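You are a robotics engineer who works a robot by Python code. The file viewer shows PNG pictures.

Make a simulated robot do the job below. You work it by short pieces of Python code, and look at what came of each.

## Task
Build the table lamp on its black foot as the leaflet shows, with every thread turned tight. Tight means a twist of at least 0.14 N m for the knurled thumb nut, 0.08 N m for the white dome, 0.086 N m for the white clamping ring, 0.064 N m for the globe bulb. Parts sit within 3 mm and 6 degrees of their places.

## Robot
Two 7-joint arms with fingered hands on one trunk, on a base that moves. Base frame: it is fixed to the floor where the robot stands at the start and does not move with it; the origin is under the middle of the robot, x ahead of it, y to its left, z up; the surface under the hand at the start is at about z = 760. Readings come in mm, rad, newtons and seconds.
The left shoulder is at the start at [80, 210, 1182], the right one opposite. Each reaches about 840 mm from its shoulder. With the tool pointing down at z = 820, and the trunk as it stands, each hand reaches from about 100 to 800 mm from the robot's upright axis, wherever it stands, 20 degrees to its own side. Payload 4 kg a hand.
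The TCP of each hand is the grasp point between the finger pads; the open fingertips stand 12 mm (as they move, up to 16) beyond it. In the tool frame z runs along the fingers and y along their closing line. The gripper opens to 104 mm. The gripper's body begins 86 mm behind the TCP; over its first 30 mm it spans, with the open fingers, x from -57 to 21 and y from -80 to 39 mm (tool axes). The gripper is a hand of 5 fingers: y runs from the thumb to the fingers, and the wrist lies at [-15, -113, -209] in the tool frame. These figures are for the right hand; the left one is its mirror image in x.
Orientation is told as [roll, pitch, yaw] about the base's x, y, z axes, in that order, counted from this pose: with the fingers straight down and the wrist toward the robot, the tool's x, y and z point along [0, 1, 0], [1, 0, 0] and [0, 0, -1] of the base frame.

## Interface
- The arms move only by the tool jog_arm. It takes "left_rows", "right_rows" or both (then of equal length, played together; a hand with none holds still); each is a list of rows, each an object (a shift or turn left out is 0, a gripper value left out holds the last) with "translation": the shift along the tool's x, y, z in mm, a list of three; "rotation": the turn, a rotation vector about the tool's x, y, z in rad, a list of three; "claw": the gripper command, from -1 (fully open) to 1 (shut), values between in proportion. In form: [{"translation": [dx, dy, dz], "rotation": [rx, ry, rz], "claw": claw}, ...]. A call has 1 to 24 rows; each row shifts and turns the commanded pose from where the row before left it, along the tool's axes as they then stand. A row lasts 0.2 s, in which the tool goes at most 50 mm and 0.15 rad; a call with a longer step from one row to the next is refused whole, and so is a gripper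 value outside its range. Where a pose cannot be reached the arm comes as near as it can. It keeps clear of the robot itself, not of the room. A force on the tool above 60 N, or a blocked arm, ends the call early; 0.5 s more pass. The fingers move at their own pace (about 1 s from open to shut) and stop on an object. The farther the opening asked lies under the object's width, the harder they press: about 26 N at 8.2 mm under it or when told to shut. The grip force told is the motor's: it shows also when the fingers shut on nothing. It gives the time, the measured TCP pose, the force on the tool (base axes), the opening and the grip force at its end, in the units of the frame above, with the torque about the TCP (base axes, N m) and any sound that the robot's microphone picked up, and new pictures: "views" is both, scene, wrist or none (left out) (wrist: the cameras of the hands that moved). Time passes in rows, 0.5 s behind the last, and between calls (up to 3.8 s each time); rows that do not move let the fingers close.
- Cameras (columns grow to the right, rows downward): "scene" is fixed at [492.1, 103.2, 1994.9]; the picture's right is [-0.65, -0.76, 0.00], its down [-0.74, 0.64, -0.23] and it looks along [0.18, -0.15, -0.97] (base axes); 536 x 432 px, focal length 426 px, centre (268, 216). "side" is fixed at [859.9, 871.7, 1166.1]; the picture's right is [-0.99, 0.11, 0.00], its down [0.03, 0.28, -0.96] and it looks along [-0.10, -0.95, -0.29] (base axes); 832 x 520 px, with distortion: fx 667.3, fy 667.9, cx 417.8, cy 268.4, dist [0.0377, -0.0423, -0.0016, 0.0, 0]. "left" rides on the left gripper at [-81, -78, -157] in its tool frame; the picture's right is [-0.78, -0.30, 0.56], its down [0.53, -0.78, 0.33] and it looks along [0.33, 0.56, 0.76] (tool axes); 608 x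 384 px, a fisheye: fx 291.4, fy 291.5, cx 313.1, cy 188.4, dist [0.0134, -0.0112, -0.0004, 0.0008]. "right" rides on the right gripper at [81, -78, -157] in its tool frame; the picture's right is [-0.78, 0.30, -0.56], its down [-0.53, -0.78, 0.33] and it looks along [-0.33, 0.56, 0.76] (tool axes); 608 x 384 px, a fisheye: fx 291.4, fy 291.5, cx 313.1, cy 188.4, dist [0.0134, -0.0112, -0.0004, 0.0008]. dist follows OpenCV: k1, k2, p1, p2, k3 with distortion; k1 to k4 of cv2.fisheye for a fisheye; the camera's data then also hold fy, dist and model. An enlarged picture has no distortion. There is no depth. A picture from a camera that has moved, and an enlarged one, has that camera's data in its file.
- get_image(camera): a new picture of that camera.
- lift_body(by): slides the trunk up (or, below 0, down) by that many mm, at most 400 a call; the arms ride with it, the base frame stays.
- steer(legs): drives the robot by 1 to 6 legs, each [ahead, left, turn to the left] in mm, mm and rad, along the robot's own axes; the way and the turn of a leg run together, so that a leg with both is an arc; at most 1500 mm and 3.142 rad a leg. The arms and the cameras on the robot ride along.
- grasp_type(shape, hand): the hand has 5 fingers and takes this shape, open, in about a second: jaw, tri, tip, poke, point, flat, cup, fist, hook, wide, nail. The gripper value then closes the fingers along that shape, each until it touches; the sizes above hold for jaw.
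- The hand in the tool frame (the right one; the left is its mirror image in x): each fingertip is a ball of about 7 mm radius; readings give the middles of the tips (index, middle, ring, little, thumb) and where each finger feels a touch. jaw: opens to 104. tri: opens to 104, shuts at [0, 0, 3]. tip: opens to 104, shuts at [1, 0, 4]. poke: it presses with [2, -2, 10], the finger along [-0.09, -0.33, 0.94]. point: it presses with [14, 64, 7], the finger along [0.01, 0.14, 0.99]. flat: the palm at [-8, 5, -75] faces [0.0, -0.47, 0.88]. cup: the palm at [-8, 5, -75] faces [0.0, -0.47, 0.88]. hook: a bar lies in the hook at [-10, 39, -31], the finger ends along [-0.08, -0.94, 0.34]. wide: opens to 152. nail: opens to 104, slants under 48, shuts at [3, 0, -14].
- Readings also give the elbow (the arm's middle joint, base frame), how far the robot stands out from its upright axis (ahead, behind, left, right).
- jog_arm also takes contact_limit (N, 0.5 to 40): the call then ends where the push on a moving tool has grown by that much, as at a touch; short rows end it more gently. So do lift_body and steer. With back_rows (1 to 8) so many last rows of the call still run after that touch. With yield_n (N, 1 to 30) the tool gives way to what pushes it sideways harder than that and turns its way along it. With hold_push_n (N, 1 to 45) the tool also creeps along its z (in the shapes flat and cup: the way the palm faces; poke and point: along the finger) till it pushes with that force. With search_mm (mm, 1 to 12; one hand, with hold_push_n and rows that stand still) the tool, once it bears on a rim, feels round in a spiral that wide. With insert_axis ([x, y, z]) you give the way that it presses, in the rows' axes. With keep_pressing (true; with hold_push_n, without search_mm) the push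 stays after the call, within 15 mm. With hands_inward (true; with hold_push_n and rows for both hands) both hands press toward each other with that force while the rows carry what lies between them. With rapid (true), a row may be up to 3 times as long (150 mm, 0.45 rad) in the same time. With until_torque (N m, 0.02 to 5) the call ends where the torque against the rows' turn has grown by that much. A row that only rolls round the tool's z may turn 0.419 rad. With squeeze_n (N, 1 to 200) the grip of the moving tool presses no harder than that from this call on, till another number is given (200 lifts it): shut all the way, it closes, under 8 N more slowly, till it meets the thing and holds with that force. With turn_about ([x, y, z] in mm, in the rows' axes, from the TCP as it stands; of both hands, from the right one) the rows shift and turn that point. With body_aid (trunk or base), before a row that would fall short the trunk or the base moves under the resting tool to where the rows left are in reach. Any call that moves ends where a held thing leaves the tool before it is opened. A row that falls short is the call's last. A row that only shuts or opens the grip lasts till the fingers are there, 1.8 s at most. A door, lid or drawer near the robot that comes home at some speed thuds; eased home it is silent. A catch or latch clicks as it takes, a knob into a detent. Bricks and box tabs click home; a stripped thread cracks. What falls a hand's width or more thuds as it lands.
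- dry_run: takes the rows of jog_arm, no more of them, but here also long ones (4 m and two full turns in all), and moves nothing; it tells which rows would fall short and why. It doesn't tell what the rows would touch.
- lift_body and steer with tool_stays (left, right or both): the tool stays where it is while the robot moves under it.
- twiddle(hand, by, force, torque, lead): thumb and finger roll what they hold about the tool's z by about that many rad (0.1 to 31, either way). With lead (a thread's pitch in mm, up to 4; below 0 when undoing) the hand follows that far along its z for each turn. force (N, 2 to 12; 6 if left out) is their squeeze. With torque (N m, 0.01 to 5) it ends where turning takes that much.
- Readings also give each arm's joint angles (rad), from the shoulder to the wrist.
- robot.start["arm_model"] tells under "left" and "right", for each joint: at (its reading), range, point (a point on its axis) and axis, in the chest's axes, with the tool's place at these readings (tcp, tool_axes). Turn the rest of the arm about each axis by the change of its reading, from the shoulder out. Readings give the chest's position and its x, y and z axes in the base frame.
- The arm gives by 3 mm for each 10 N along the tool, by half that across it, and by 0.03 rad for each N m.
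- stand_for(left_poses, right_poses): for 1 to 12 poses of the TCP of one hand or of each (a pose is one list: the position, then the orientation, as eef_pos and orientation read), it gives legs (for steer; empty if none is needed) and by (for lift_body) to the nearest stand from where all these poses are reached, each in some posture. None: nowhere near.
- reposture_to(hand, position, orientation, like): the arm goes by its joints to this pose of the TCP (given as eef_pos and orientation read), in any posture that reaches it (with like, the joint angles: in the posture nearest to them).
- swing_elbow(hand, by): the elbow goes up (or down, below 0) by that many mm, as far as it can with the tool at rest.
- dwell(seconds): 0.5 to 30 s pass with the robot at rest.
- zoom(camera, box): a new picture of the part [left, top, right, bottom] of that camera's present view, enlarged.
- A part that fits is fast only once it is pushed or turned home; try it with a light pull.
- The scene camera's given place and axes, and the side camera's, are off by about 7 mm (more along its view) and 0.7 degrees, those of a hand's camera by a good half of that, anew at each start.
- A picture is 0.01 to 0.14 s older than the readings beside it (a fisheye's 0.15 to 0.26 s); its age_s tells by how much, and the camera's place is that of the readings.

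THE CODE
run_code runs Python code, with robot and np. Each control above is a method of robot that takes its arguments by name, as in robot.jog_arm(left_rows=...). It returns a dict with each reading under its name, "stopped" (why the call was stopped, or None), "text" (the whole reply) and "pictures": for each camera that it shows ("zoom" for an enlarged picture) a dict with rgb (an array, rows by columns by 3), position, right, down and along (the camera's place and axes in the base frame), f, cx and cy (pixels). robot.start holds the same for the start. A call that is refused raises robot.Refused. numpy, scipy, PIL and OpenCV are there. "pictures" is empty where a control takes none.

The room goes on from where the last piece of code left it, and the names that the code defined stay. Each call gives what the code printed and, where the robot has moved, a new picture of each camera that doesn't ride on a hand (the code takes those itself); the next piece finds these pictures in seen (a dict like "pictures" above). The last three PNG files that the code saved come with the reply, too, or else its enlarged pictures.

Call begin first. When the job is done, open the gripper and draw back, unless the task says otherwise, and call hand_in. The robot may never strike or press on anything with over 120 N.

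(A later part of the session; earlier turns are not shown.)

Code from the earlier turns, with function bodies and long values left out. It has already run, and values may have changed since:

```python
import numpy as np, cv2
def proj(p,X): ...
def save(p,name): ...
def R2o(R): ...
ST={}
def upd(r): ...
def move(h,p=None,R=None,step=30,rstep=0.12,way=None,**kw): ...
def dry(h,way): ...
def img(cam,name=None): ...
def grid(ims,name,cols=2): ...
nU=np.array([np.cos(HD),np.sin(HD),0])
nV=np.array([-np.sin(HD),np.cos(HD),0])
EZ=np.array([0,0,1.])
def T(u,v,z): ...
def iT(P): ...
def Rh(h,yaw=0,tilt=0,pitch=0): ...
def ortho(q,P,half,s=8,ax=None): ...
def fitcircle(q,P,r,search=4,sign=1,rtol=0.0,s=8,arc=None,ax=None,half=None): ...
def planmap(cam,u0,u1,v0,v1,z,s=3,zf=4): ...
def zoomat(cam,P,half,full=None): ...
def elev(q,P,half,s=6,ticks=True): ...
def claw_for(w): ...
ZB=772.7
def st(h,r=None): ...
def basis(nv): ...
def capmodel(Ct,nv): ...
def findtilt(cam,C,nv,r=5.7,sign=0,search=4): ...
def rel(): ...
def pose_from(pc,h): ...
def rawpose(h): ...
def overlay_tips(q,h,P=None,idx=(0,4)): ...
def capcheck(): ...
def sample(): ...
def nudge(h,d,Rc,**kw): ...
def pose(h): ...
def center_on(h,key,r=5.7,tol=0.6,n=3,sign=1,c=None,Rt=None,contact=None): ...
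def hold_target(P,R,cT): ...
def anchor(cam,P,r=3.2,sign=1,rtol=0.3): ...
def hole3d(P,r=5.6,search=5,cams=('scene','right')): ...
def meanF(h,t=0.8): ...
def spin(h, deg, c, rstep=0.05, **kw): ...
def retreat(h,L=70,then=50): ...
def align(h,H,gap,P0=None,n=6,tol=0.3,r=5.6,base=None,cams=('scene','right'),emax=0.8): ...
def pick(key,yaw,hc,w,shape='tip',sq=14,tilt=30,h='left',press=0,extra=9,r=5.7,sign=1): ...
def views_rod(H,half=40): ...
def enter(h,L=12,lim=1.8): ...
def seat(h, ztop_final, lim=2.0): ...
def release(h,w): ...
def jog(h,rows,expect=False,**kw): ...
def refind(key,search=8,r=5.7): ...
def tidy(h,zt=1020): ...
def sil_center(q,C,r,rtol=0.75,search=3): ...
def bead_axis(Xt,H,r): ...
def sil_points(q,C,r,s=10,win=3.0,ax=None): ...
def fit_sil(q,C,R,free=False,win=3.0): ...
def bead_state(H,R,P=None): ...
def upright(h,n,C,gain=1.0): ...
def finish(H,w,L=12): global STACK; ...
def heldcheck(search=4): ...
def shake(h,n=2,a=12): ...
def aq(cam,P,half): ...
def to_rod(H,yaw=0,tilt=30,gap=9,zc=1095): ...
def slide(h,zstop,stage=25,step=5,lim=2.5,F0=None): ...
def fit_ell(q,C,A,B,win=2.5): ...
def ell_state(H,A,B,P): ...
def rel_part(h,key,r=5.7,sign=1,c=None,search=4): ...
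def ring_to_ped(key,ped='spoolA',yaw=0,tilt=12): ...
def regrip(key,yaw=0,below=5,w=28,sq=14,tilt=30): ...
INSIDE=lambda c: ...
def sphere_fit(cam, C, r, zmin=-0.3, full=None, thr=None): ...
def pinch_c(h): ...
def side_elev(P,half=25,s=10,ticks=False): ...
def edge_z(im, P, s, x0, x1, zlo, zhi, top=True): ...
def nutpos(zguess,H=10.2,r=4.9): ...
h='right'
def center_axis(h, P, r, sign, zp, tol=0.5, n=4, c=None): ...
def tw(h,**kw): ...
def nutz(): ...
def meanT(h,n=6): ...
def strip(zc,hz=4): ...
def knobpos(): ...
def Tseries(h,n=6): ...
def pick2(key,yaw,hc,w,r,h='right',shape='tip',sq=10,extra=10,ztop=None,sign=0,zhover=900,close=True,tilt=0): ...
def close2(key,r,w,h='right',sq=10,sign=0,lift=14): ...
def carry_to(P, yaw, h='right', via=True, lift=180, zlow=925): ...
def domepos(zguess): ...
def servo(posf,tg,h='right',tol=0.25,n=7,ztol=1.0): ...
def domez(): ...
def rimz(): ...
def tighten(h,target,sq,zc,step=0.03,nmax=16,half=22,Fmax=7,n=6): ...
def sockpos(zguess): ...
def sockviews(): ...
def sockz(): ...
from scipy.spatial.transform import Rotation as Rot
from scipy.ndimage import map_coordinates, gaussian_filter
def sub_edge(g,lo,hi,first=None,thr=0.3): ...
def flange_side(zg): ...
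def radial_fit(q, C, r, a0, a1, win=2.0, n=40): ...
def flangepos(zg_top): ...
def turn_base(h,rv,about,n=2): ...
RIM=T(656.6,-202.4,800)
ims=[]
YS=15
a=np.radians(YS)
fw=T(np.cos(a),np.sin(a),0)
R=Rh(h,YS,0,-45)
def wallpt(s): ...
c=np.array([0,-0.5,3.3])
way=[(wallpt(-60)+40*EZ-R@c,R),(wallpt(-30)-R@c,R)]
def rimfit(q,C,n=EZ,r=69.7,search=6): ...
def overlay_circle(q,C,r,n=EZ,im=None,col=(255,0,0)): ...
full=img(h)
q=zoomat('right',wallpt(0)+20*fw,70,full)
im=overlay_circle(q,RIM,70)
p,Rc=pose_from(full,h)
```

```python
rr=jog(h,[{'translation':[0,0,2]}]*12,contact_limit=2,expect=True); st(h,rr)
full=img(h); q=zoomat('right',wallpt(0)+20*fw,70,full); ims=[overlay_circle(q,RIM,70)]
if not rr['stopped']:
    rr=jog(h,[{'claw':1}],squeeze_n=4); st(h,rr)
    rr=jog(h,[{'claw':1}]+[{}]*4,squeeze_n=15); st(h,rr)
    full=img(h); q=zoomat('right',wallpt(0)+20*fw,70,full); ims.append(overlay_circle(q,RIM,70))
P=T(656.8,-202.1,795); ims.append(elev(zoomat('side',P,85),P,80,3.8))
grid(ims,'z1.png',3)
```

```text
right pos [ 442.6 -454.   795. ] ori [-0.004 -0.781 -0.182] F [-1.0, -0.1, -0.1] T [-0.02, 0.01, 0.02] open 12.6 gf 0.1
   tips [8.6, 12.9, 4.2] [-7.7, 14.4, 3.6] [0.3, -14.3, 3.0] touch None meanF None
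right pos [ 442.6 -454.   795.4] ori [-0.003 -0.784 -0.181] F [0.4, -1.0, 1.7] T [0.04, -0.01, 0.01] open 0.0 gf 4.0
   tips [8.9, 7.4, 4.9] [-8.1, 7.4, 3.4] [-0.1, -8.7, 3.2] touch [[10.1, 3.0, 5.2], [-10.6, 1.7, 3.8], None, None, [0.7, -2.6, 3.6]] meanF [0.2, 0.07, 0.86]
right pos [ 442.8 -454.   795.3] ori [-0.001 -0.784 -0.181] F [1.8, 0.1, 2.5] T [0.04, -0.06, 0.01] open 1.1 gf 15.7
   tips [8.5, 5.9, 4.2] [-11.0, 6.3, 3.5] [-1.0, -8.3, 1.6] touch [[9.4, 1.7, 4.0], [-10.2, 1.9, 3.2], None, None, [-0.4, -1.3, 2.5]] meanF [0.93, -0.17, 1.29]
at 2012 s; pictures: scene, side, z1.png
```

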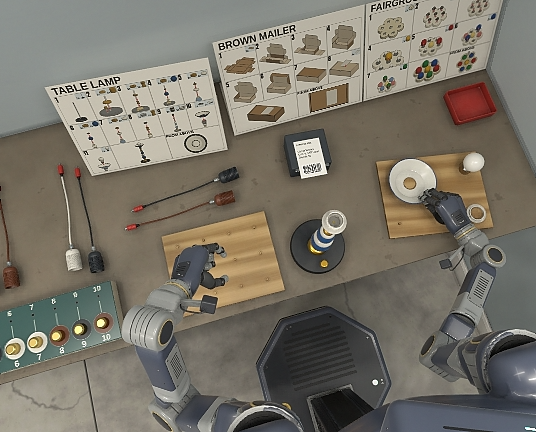

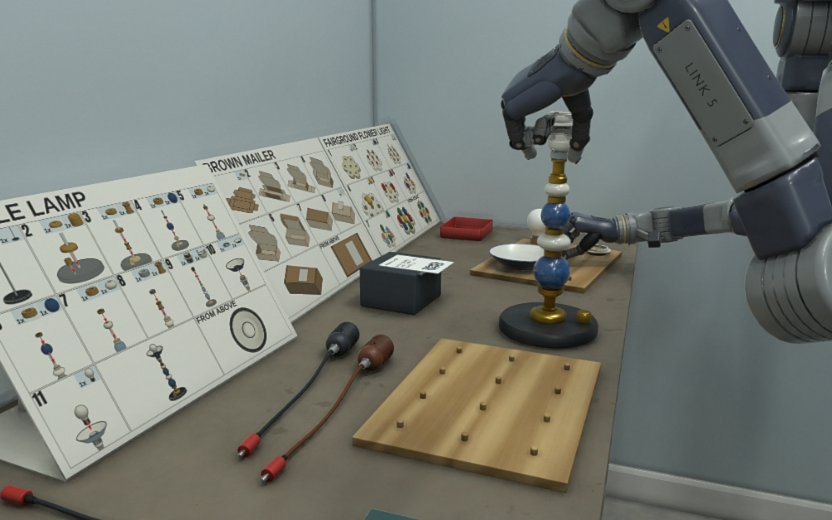

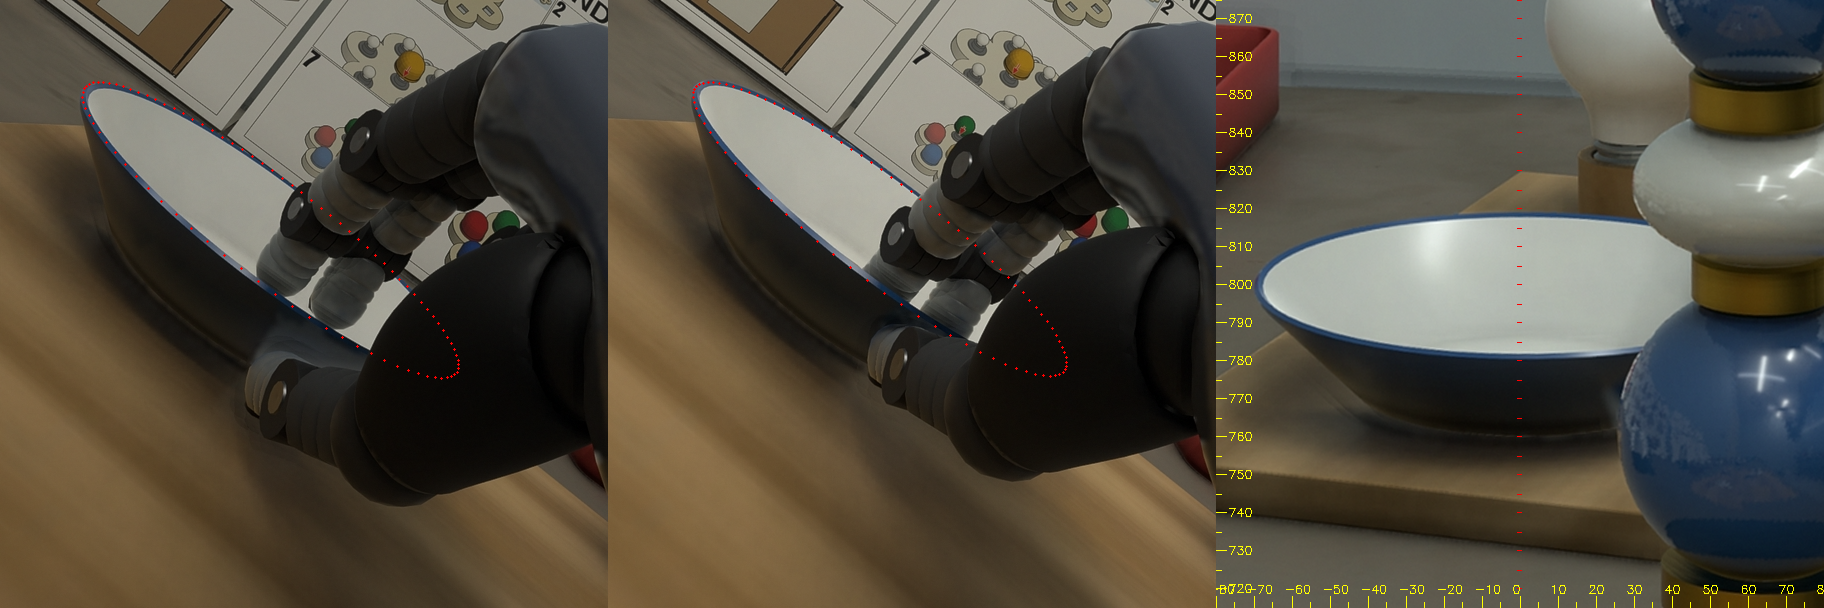

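```python
from scipy.optimize import least_squares
def circ_pts(C,n,r,N=72):
    e1,e2=basis(n); a=np.linspace(0,2*np.pi,N,endpoint=False); return C+r*(np.cos(a)[:,None]*e1+np.sin(a)[:,None]*e2)
def projs(q,Ps): return np.array([proj(q,P) for P in Ps])
def rim_pose(qs,C,n,r=68.4,wins=(7,3,1.5),thr=6):
    C=np.array(C,float); n=np.array(n,float)
    for win in wins:
        obs=[]
        for q in qs:
            g=gaussian_filter(q['rgb'][...,0].astype(float),0.8); Ps=circ_pts(C,n,r); uv=projs(q,Ps); t=np.roll(uv,-1,0)-np.roll(uv,1,0); t/=np.linalg.norm(t,axis=1)[:,None]
            nn=np.c_[t[:,1],-t[:,0]]; cc=uv.mean(0); nn*=np.sign(((uv-cc)*nn).sum(1))[:,None]; sc=q['f']/np.linalg.norm(C-q['position'])
            H,W=g.shape
            for i in range(len(Ps)):
                if not(5<uv[i,0]<W-5 and 5<uv[i,1]<H-5): continue
                ss=np.arange(-win*sc,win*sc,0.5); v=map_coordinates(g,[uv[i,1]+ss*nn[i,1],uv[i,0]+ss*nn[i,0]],order=1,mode='nearest'); d=-np.gradient(v); j=int(np.argmax(d))
                if d[j]<thr or j<2 or j>len(ss)-3: continue
                pe=uv[i]+ss[j]*nn[i]; po=pe+2*nn[i]; col=q['rgb'][int(np.clip(round(po[1]),0,H-1)),int(np.clip(round(po[0]),0,W-1))].astype(int)
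                if col[2]-col[0]<12: continue
                obs.append((q,i,pe,nn[i],sc))
        e1,e2=basis(n)
        def f(x):
            n2=n+x[3]*e1+x[4]*e2; n2/=np.linalg.norm(n2); Rr=Rot.from_rotvec(np.cross(n,n2)).as_matrix(); Ps=C+x[:3]+(circ_pts(C,n,r)-C)@Rr.T
            return np.array([((proj(q,Ps[i])-pe)@nv)/sc for q,i,pe,nv,sc in obs])
        s=least_squares(f,np.zeros(5),loss='soft_l1',f_scale=0.4,x_scale=[1,1,1,.015,.015]); C=C+s.x[:3]; n=n+s.x[3]*e1+s.x[4]*e2; n/=np.linalg.norm(n)
    return C,n,len(obs),float(np.median(np.abs(s.fun)))
def shade_now(C,n,cams=('scene','side','right')):
    qs=[zoomat(cm,C,90) for cm in cams]; C,n,N,res=rim_pose(qs,C,n)
    print('  rim',iT(C).round(1),'lean deg',np.degrees(iT(n)[:2]).round(1),N,'res %.2f'%res); return C,n,qs
C,n,qs=shade_now(RIM,EZ)
rr=jog(h,[{'claw':1}]+[{}]*4,squeeze_n=25); st(h,rr)
p,Rc=pose(h); move(h,p+15*EZ,step=1.5); st(h); print(meanF(h))
C,n,qs=shade_now(C+11*EZ,n)
grid([overlay_circle(q,C,68.4,n) for q in qs],'z1.png',3)
```

```text
rim [ 655.7 -202.5  800.6] lean deg [ 0.2 -0.1] 144 res 0.12
right pos [ 442.2 -454.4  795.3] ori [-0.003 -0.784 -0.181] F [0.7, -0.2, 1.1] T [0.0, -0.1, 0.0] open 0.0 gf 24.4
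   tips [6.7, 4.9, 4.4] [-8.2, 6.3, 2.6] [0.5, -7.0, 2.6] touch [[7.1, 1.1, 4.5], [-8.5, 2.2, 2.9], None, None, [1.0, -2.6, 1.2]] meanF [0.5, 0.14, 1.22]
right pos [ 443.1 -453.   809. ] ori [-0.003 -0.784 -0.181] F [0.4, 0.0, 0.0] T [-0.04, 0.02, 0.01] open 0.0 gf 25.0
   tips [11.3, 3.8, 3.9] [-9.9, 6.8, 4.3] [-3.2, -7.2, 2.7] touch [[10.5, -0.8, 2.9], [-11.9, 3.4, 4.0], None, None, [-0.7, -3.4, 2.0]] meanF None
[-0.24  0.16 -0.12]
  rim [ 654.5 -196.4  807.6] lean deg [4.6 7.1] 143 res 0.13
at 2016 s; pictures: scene, side
```

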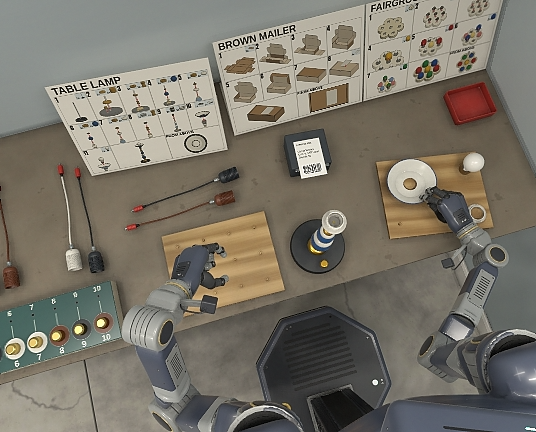

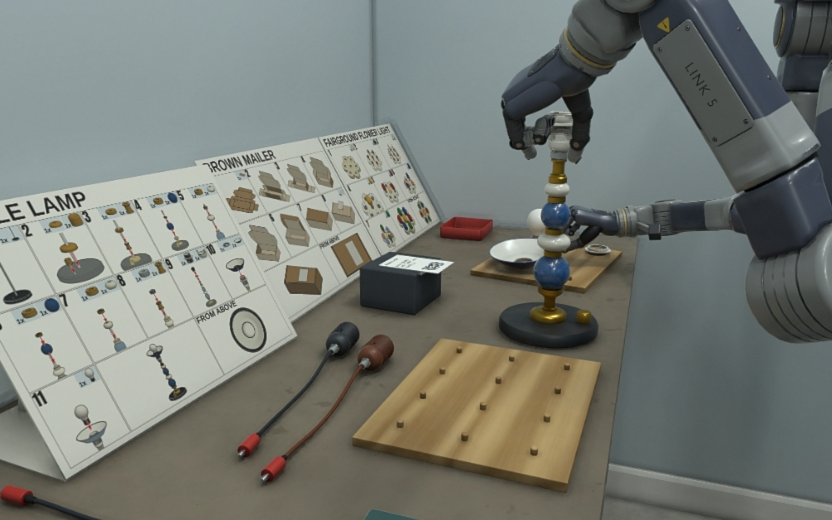

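```python
for i in range(3):
    p,Rc=pose(h); move(h,p+5*EZ,step=1.25); C,n,qs=shade_now(C+4*EZ,n); print(meanF(h),ST[h+'_fingertips'][:2],ST[h+'_fingertips'][4],ST[h+'_gripper_force'])
    if np.degrees(np.arccos(n[2]))>16: break
r=upd(robot.dwell(seconds=6)); print(r[h+'_mean force']); C,n,qs=shade_now(C,n)
grid([cv2.resize(overlay_circle(q,C,68.4,n),None,fx=0.8,fy=0.8) for q in qs],'z1.png',3)
```

```text
rim [ 656.6 -203.5  808.3] lean deg [8.2 5. ] 113 res 0.12
[ 0.   -0.31 -0.64] [[10.6, 4.8, 4.2], [-10.8, 5.1, 2.6]] [1.9, -7.8, 3.0] 25.0
  rim [ 657.3 -211.1  810.7] lean deg [14.  -4.3] 126 res 0.10
[ 0.1  -0.06 -0.85] [[5.0, 7.0, 3.6], [-11.8, 4.3, 3.2]] [-0.6, -6.3, 2.2] 25.5
  rim [ 657.  -210.3  815. ] lean deg [14.8 -2. ] 129 res 0.14
[-0.08 -0.12 -0.7 ] [[5.6, 6.1, 4.2], [-12.4, 5.5, 2.6]] [-1.6, -7.6, 1.9] 25.1
[-0.22, -0.02, 1.08]
  rim [ 637.4 -173.4  824.1] lean deg [13.6  8.5] 36 res 0.49
at 2027 s; pictures: scene, side, z1.png
```

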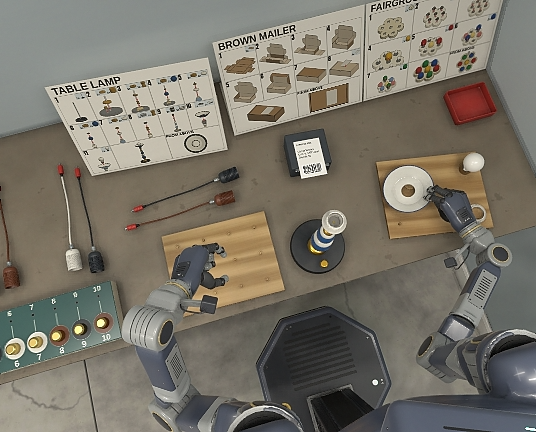

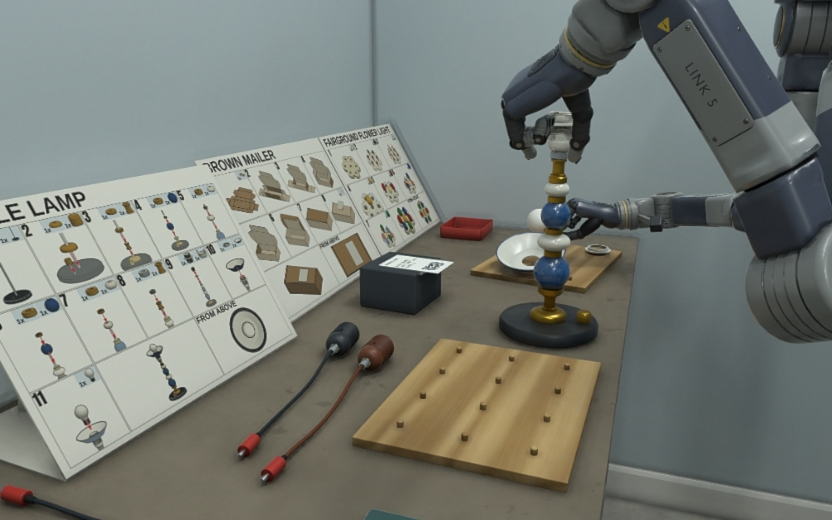

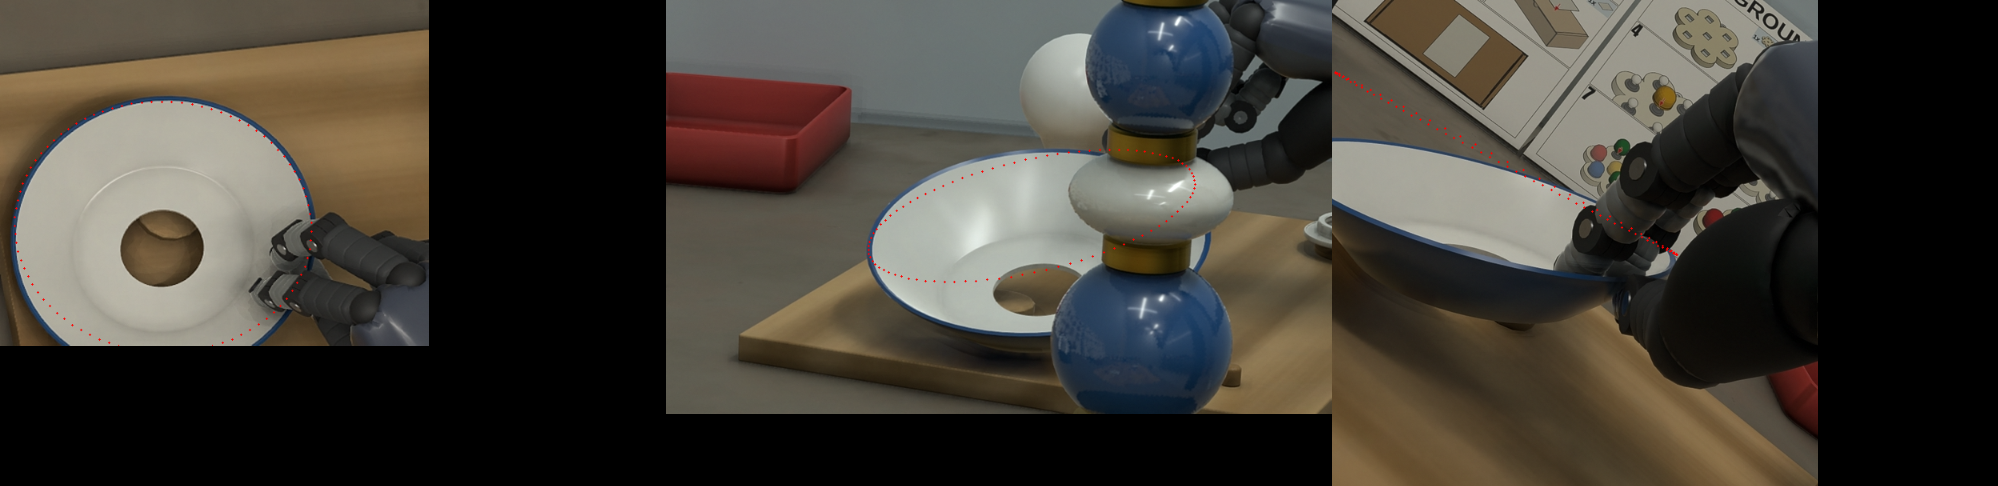

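```python
st(h)
rr=jog(h,[{'claw':1}]+[{}]*4,squeeze_n=9); st(h,rr)
best=None
qs=[zoomat(cm,T(640,-180,810),110) for cm in ('scene','side','right')]
for C0 in [T(645,-175,812),T(640,-185,812),T(650,-195,812)]:
    for ln in [(10,22),(12,10),(18,0)]:
        n0=T(np.tan(np.radians(ln[0])),np.tan(np.radians(ln[1])),1); n0/=np.linalg.norm(n0)
        try: o=rim_pose(qs,C0,n0,wins=(14,7,3,1.5))
        except Exception as e: continue
        if best is None or o[2]>best[2]: best=o
C,n=best[:2]; print(iT(C).round(1),np.degrees(np.arcsin(iT(n)[:2])).round(1),best[2:])
grid([cv2.resize(overlay_circle(q,C,68.4,n),None,fx=0.75,fy=0.75) for q in qs],'z1.png',3)
save(planmap(T(570,-240,ZB),190) if False else ortho(zoomat('scene',T(570,-240,ZB),200),T(570,-240,ZB),180,2.5,(-nV,-nU)),'z2.png')
```

```text
right pos [ 442.6 -454.6  825.9] ori [ 0.    -0.786 -0.185] F [-0.3, 0.2, 1.8] T [0.04, -0.1, 0.01] open 0.0 gf 25.0
   tips [8.0, -2.6, 0.9] [-8.0, 7.7, 4.0] [-13.5, -2.4, -1.8] touch [[5.9, -6.5, 1.2], [-11.2, 5.2, 4.4], None, None, [-10.0, 0.5, -0.7]] meanF [-0.22, -0.02, 1.08]
right pos [ 443.4 -454.3  825.4] ori [-0.004 -0.782 -0.181] F [0.2, 0.0, -0.8] T [0.0, 0.01, 0.0] open 0.0 gf 9.5
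   tips [8.0, 5.4, 5.0] [-9.1, 4.4, 3.4] [4.1, -8.3, 2.7] touch [[8.2, 2.4, 4.0], [-7.3, -0.4, 1.8], None, None, [3.4, -2.9, 4.4]] meanF [0.01, -0.05, -0.01]
[ 656.4 -196.8  816. ] [ 15.6 -12. ] (91, 0.13775812782305832)
at 2029 s; pictures: scene, side, z1.png, z2.png
```

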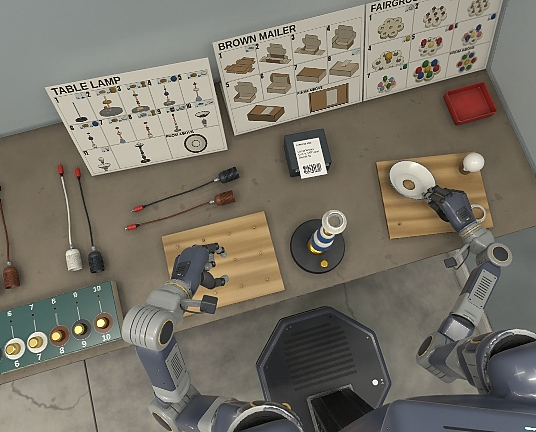

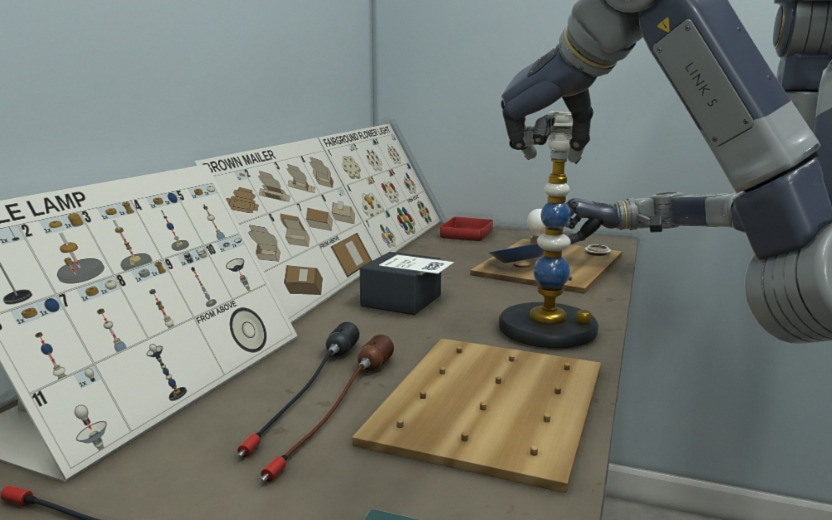

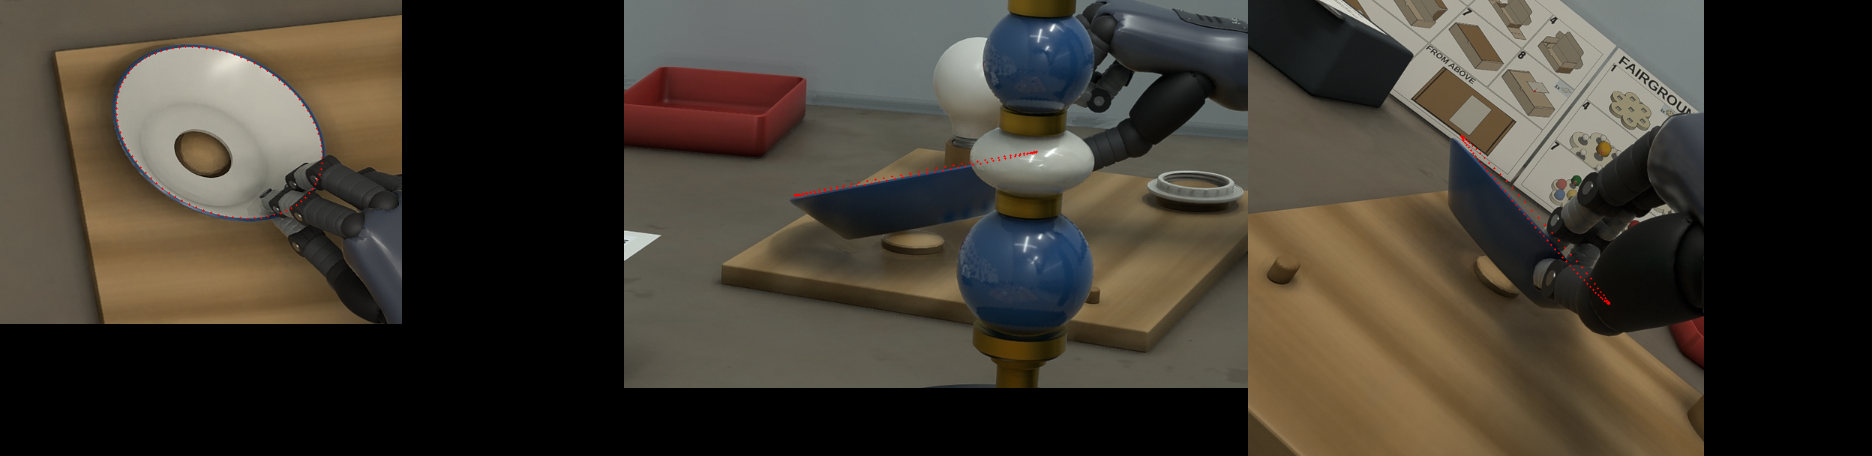

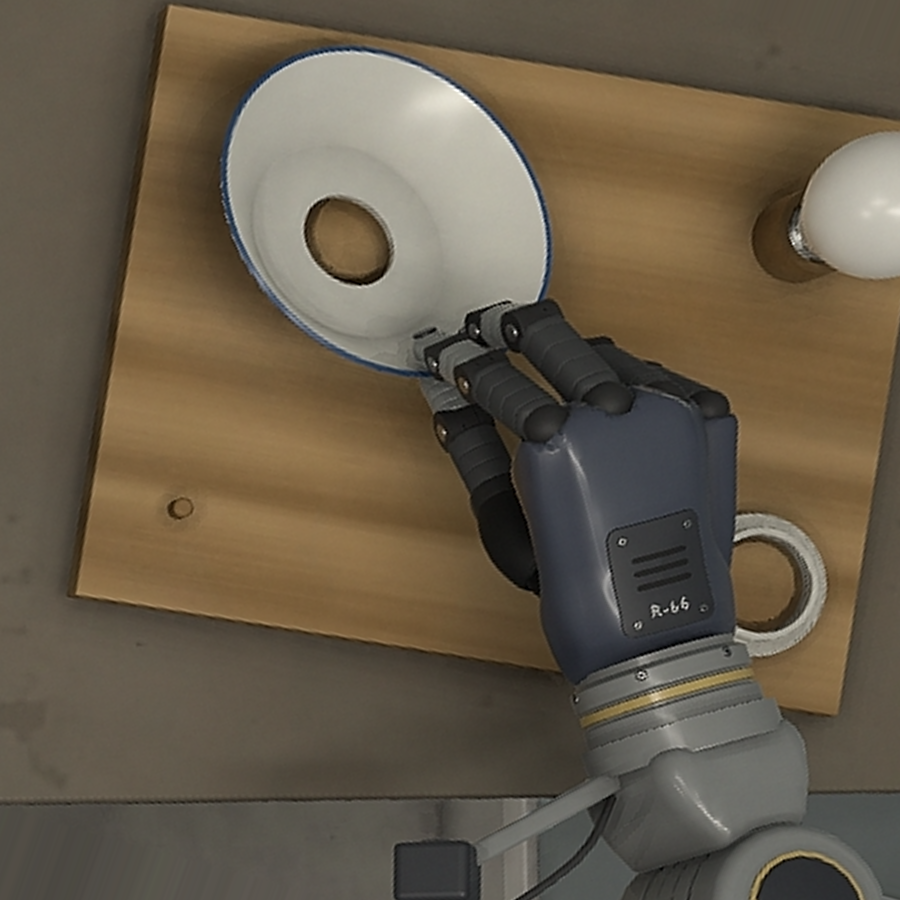

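```python
def shade_find(C0,n0,cams=('scene','side','right')):
    qs=[zoomat(cm,C0,105) for cm in cams]; best=None
    for dC in [np.zeros(3),8*nV,-8*nV,8*nU,-8*nU]:
        try: o=rim_pose(qs,C0+dC,n0,wins=(12,6,3,1.5))
        except Exception as e: continue
        if best is None or o[2]>best[2]: best=o
        if best[2]>110: break
    C,n=best[:2]; print('  rim',iT(C).round(1),'lean',np.degrees(np.arcsin(iT(n)[:2])).round(1),best[2],'res %.2f'%best[3]); return C,n,qs
p,Rc=pose(h); d=T(-115,-14,0)
print(dry(h,[(p+d,None),(p+d-30*EZ,None)])[:60])
for i in range(5):
    rr=jog(h,[{'translation':[float(t) for t in Rc.T@(d/5/8)]}]*8,contact_limit=3); print(iT(meanF(h)).round(2),ST[h+'_fingertips'][0],ST[h+'_fingertips'][1],ST[h+'_fingertips'][4],ST[h+'_gripper_force'])
    C,n,qs=shade_find(C+d/5,n)
grid([cv2.resize(overlay_circle(q,C,68.4,n),None,fx=0.75,fy=0.75) for q in qs],'z1.png',3); print(ST['right_joint angles'],iT(ST['right_elbow']))
```

```text
every row is in reach
right fingertips at the last pose, as 
[ 0.03  0.04 -0.45] [10.1, 5.0, 3.9] [-8.8, 5.4, 4.2] [0.9, -8.3, 2.8] 8.6
  rim [ 632.2 -193.7  814.9] lean [13.3 -4.9] 125 res 0.11
[-0.04  0.08 -0.61] [8.8, 5.7, 3.8] [-9.4, 5.2, 4.3] [-0.8, -8.2, 2.1] 8.9
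  rim [ 607.8 -193.8  814.8] lean [13.4 -0.7] 138 res 0.11
[ 0.1   0.03 -0.67] [8.8, 5.7, 3.8] [-10.1, 6.2, 3.6] [-0.8, -8.2, 2.1] 9.0
  rim [ 585.3 -198.1  811.3] lean [15.8 -0.1] 111 res 0.13
[-0.2  -0.2  -0.29] [8.8, 5.7, 3.8] [-10.1, 6.2, 3.6] [-0.8, -8.2, 2.1] 9.0
  rim [ 563.9 -202.5  811.3] lean [15.8  0.3] 113 res 0.23
[-0.28  0.03 -0.58] [8.8, 5.7, 3.8] [-10.1, 6.2, 3.6] [-0.8, -8.2, 2.1] 9.0
  rim [ 540.5 -205.6  811.1] lean [15.7  0.4] 108 res 0.11
[1.742, -0.047, -0.382, 1.417, 1.405, -1.588, -1.777] [200.12798802 -14.14349354 933.9       ]
at 2043 s; pictures: scene, side, z1.png
```

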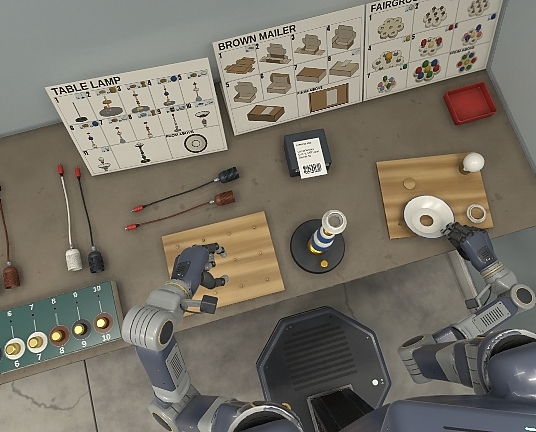

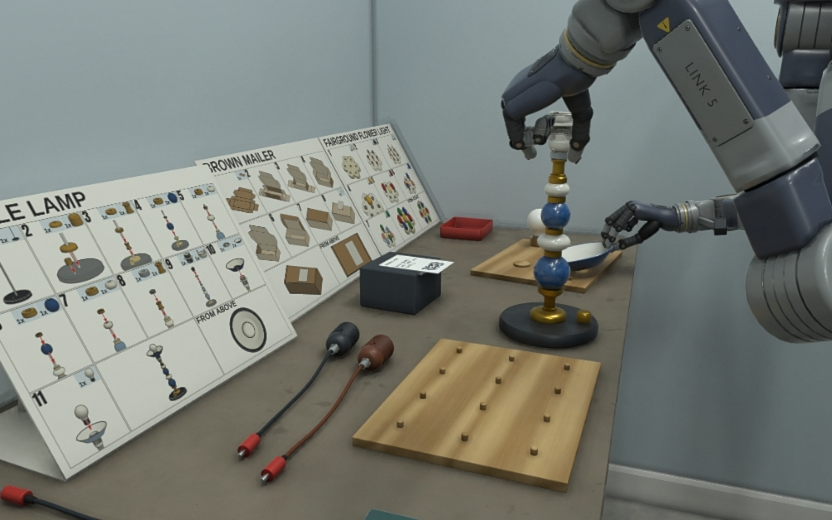

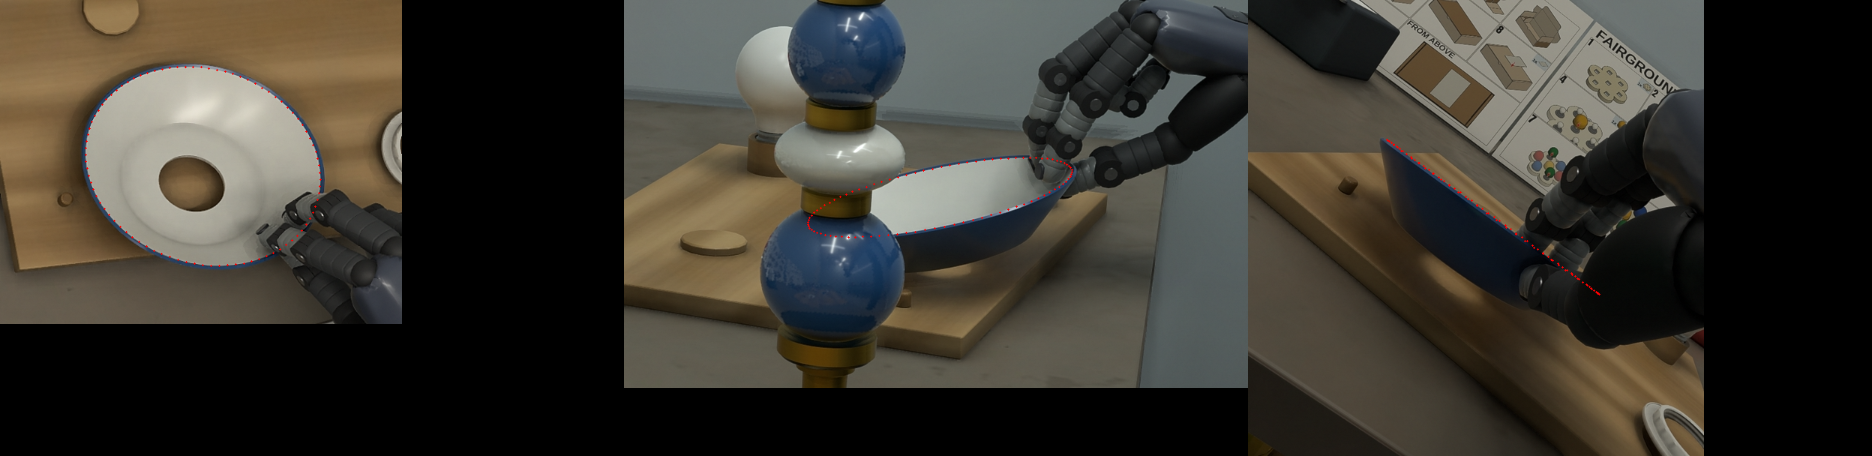

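```python
def intool(C,n):
    p,Rc=pose(h); return Rc.T@(C-p),Rc.T@n
def rep():
    global C,n
    C,n,qs=shade_find(C,n); ct,nt=intool(C,n); low=C[2]-27*n[2]-43*np.sqrt(1-n[2]**2)-ZB
    rimpt=ct+69.3*((-ct)-nt*((-ct)@nt))/np.linalg.norm((-ct)-nt*((-ct)@nt))
    print('     low edge %.1f'%low,'sag %.1f twist %.1f'%(np.degrees(np.arctan2(nt[1],-nt[2]))*-1+45,np.degrees(np.arcsin(nt[0]))),'rim pt in tool',rimpt.round(1),'gf',ST[h+'_gripper_force'],'Fz %.2f'%meanF(h)[2]); return qs
rep()
for i in range(3):
    p,Rc=pose(h); move(h,p+4*EZ,step=1); C=C+2*EZ; qs=rep()
```

```text
rim [ 540.5 -205.6  811.1] lean [15.7  0.4] 112 res 0.08
     low edge 0.8 sag -15.1 twist -3.7 rim pt in tool [-0.8  0.2 -4.4] gf 9.0 Fz -0.31
  rim [ 541.5 -207.   812.6] lean [17.3  0.5] 102 res 0.21
     low edge 1.3 sag -16.5 twist -4.0 rim pt in tool [-0.7  1.7 -4.5] gf 9.1 Fz -0.86
  rim [ 541.1 -207.5  814. ] lean [20.5  1.3] 96 res 0.06
     low edge 0.9 sag -19.8 twist -4.1 rim pt in tool [-0.7  2.2 -4.8] gf 9.5 Fz -0.67
  rim [ 540.4 -208.4  816.8] lean [21.4  1.5] 94 res 0.06
     low edge 3.3 sag -20.7 twist -4.1 rim pt in tool [-0.6  2.1 -3.5] gf 9.1 Fz -0.74
at 2050 s; pictures: scene, side, 4302_zoom.png, 4304_zoom.png, 4306_zoom.png
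```

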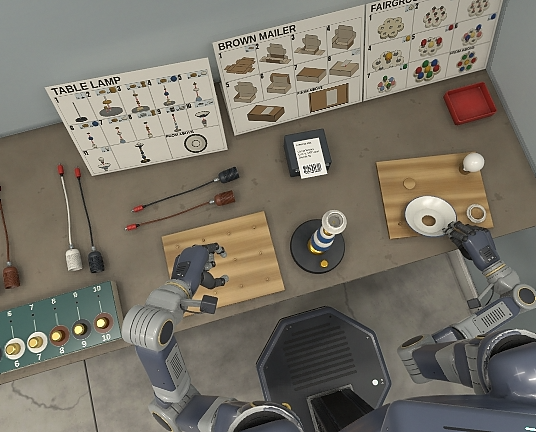

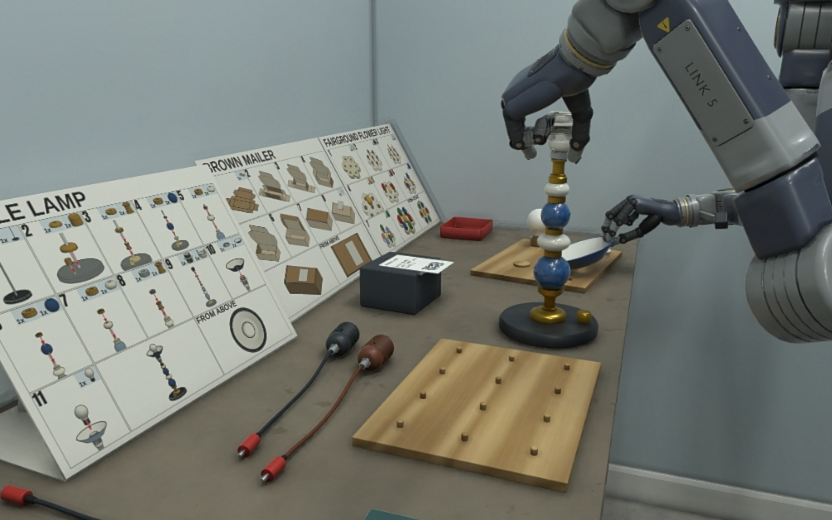

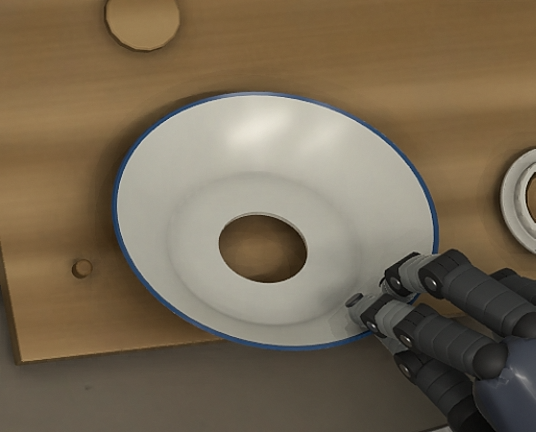

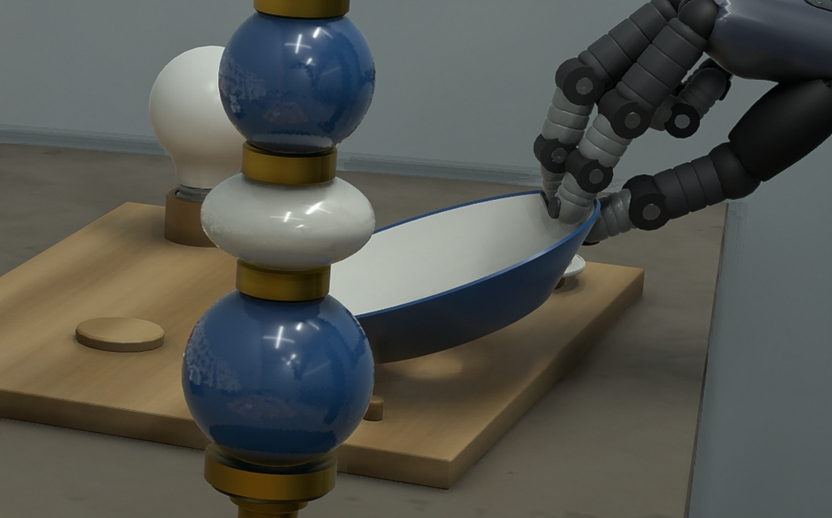

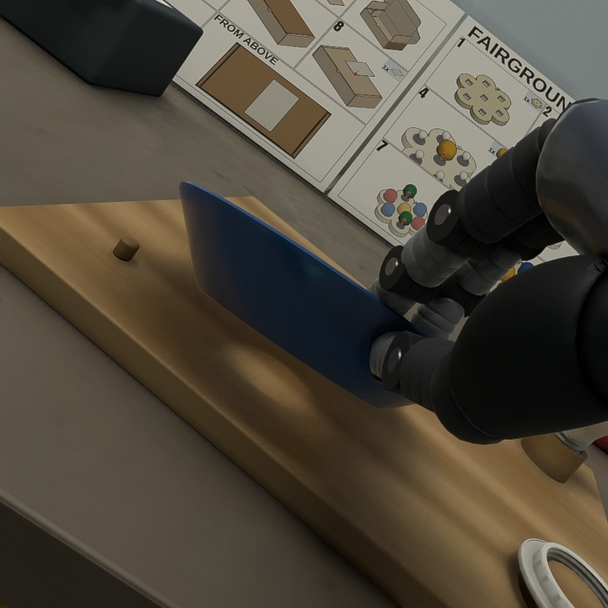

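```python
p,Rc=pose(h); move(h,p-9*nV,step=1.5)
p,Rc=pose(h); move(h,np.r_[p[:2],806],step=2,contact_limit=3); C,n,qs=shade_find(C+T(0,-9,-13),T(0.1,0,1)/np.linalg.norm([0.1,0,1]))
p,Rc=pose(h); dn=Rc.T@(-EZ); rr=jog(h,[{'translation':list(dn*0.8)}]*12,contact_limit=1.5,expect=True); st(h,rr)
C,n,qs=shade_find(C-3*EZ,EZ)
if n[2]>0.997:
    jog(h,[{'claw':claw_for(12)}],squeeze_n=200); jog(h,[{'translation':[0,0,-3]}]*8,contact_limit=3)
    p,Rc=pose(h); move(h,p+T(-5,-10,90),step=15)
    C,n,qs=shade_find(C,EZ,cams=('scene','side')); RIM=C.copy()
grid([cv2.resize(overlay_circle(q,C,68.4,n),None,fx=0.75,fy=0.75) for q in qs],'z1.png',3)
```

```text
rim [ 542.2 -216.4  802.1] lean [ 4.8 -0.4] 128 res 0.26
STOPPED: stopped in row 10 (right hand): the force on the tool changed by as mu
right pos [ 330.8 -425.1  799.1] ori [-0.004 -0.784 -0.182] F [0.1, -0.1, -1.6] T [-0.04, -0.01, -0.02] open 0.0 gf 9.6
   tips [8.0, 4.8, 3.5] [-9.8, 5.5, 3.9] [-1.6, -8.0, 2.6] touch [[7.6, 0.8, 3.7], [-10.5, 1.2, 3.9], None, None, [-1.2, -3.2, 2.3]] meanF None
  rim [ 542.  -215.   799.7] lean [0.9 0.3] 116 res 0.13
  rim [ 541.2 -214.   800.6] lean [-0.1 -0.2] 113 res 0.12
at 2063 s; pictures: scene, side, z1.png
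```

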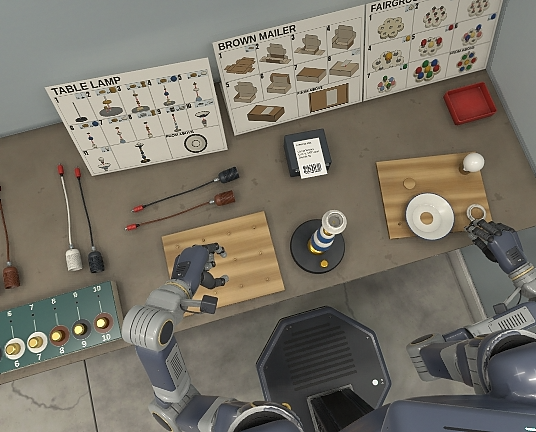

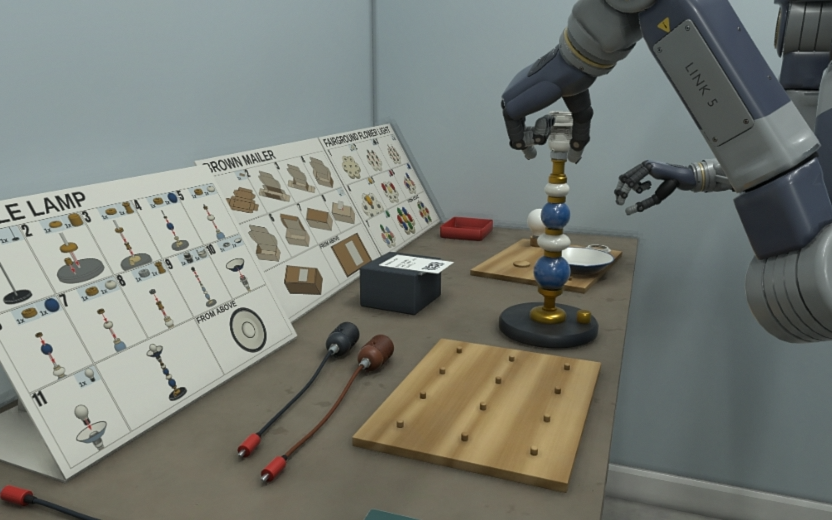

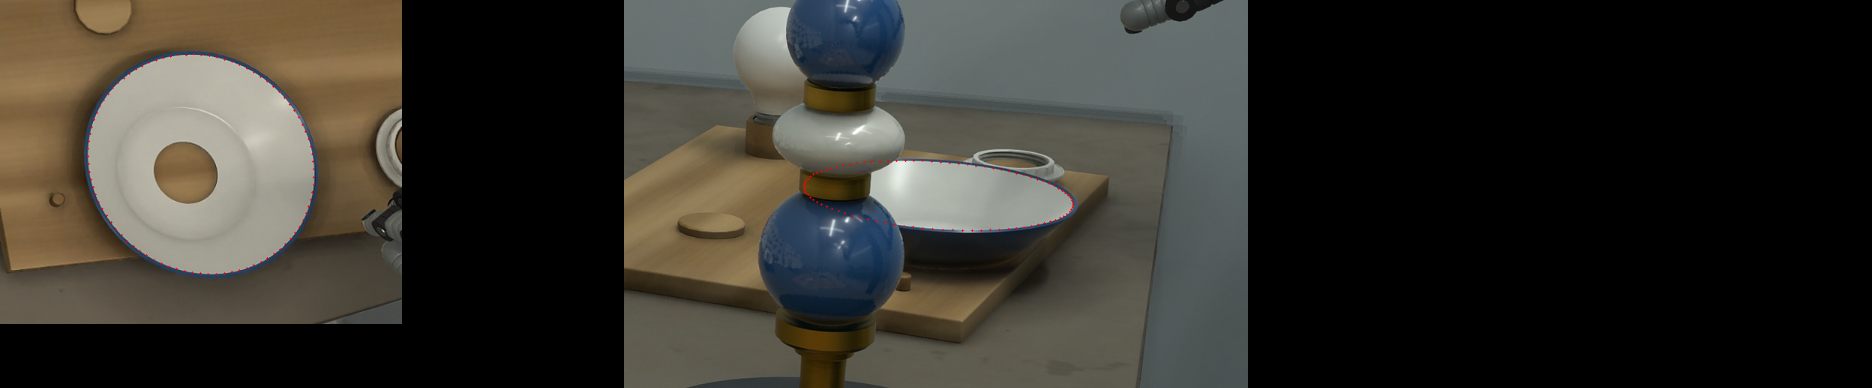

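```python
def Ry_(a): return Rot.from_rotvec([0,a,0]).as_matrix()
def Rside(hh,pitch=-31,beta=28):
    return Rh('right',90,0,pitch)@Ry_(np.radians(-beta)) if hh=='right' else Rh('left',-90,0,pitch)@Ry_(np.radians(beta))
for hh in ('left','right'):
    R=Rside(hh); print(hh,'z',iT(R[:,2]).round(2),'y',iT(R[:,1]).round(2),'wrist',iT(R@np.array([15 if hh=='left' else -15,-113,-209])).round(),'cam',iT(R@np.array([-81 if hh=='left' else 81,-78,-157])).round())
def wall2(hh,s,Cc=None):
    Cc=RIM if Cc is None else Cc; sg=1 if hh=='left' else -1
    return Cc+sg*nV*(69.3-0.7071*s)+EZ*(-0.9-0.7071*s)
c3=np.array([0,-0.8,3.4])
poses={hh:[list(map(float,np.r_[wall2(hh,s)+dz*EZ-Rside(hh)@c3,R2o(Rside(hh))])) for s,dz in [(14,0),(-30,60)]] for hh in ('left','right')}
r=robot.stand_for(left_poses=poses['left'],right_poses=poses['right']); print(r['text'])
move('right',T(480,-180,930),Rh('right',35,0,-30),step=25); print(ST['right_joint angles'],iT(ST['right_elbow']))
r=upd(robot.steer(legs=[[-180,0,0]])); print(r['stopped'],[l for l in r['text'].split('\n') if l.startswith(('robot','stands'))])
```

```text
left z [ 0.47 -0.45 -0.76] y [ 0.   -0.86  0.52] wrist [-85. 196. 106.] cam [-145.  119.   46.]
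right z [ 0.47  0.45 -0.76] y [0.   0.86 0.52] wrist [ -85. -196.  106.] cam [-145. -119.   46.]
legs: [[75.0, -75.0, 0.0]]
by: -100.0
[1.543, 0.113, -0.431, 1.824, 1.279, -1.826, -1.286] [197.23784987 -64.9475987  931.7       ]
None ['robot x, y, heading: [15.7, 170.4, -0.441]', 'stands out: [450.0, 270.0, 464.0, 531.0]']
at 2066 s; pictures: scene, side
```

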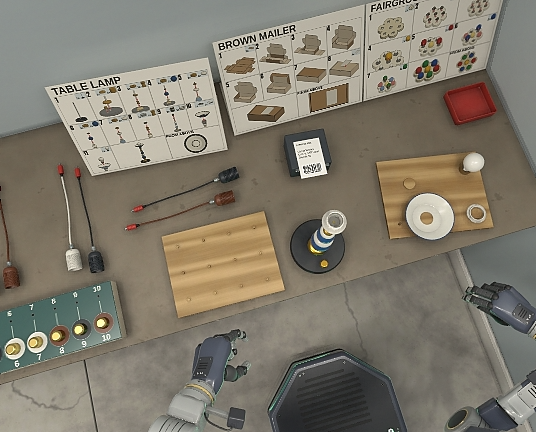

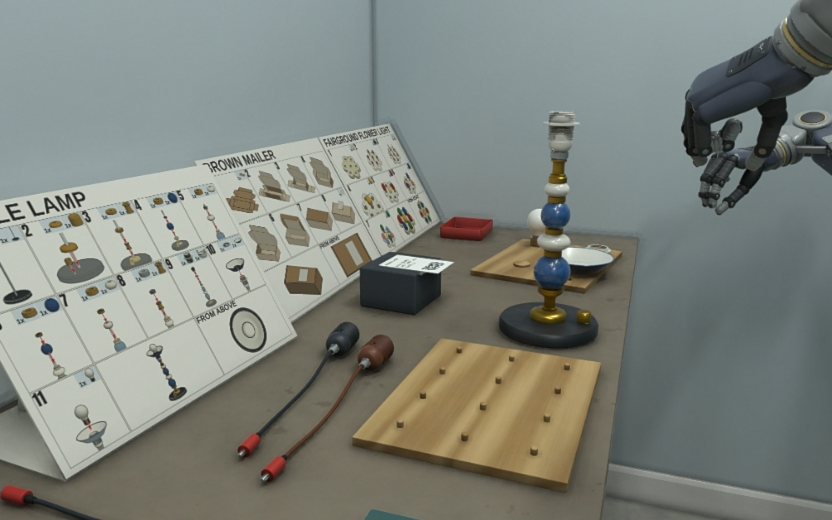

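```python
def basepos():
    r=robot.dwell(seconds=0.5); upd(r); x,y,a=r['robot x, y, heading']; return iT(np.array([x,y,0]))[:2],a,r['stands out'],r['chest position'][2]
b,a,so,cz=basepos(); print(b,a,so,cz)
BT=np.array([115,-110.]); off=T(*(b-BT),0)
upd(robot.grasp_type(shape='tri',hand='left')); jog('left',[{'claw':claw_for(13)}],squeeze_n=200)
for hh in ('right','left'):
    R=Rside(hh); pre=wall2(hh,-30)+70*EZ-R@c3+off; g=wall2(hh,14)-R@c3+off
    t=dry(hh,[(pre,R),(g,R),(g+170*EZ,R)]); print(hh,t[:200])
    if t.startswith('every'): move(hh,pre,R,step=30,rstep=0.12)
    print(ST[hh+'_joint angles'],iT(ST[hh+'_elbow']-off).round())
print(basepos())
```

```text
[-59.39263992 160.58058514] -0.441 [451.0, 270.0, 464.0, 531.0] 1230.1
right every row is in reach
right fingertips at the last pose, as now bent (base frame): [[328.0, -144.0, 964.0], [341.0, -154.0, 971.0], [308.0, -192.0, 1012.0], [310.0, -201.0, 1021.0], [324.0, -171.0, 95
[1.199, 0.166, -0.656, 1.599, 1.395, -1.735, -1.888] [ 196. -354.  935.]
left every row is in reach
left fingertips at the last pose, as now bent (base frame): [[369.0, -64.0, 962.0], [385.0, -66.0, 971.0], [394.0, -17.0, 1011.0], [402.0, -14.0, 1020.0], [387.0, -44.0, 953.0]]
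[1.11, -0.108, -1.134, 1.77, 1.094, -1.232, -1.73] [163.  71. 935.]
(array([-59.34954901, 160.4903456 ]), -0.441, [458.0, 270.0, 296.0, 448.0], 1232.9)
at 2076 s; pictures: scene, side
```

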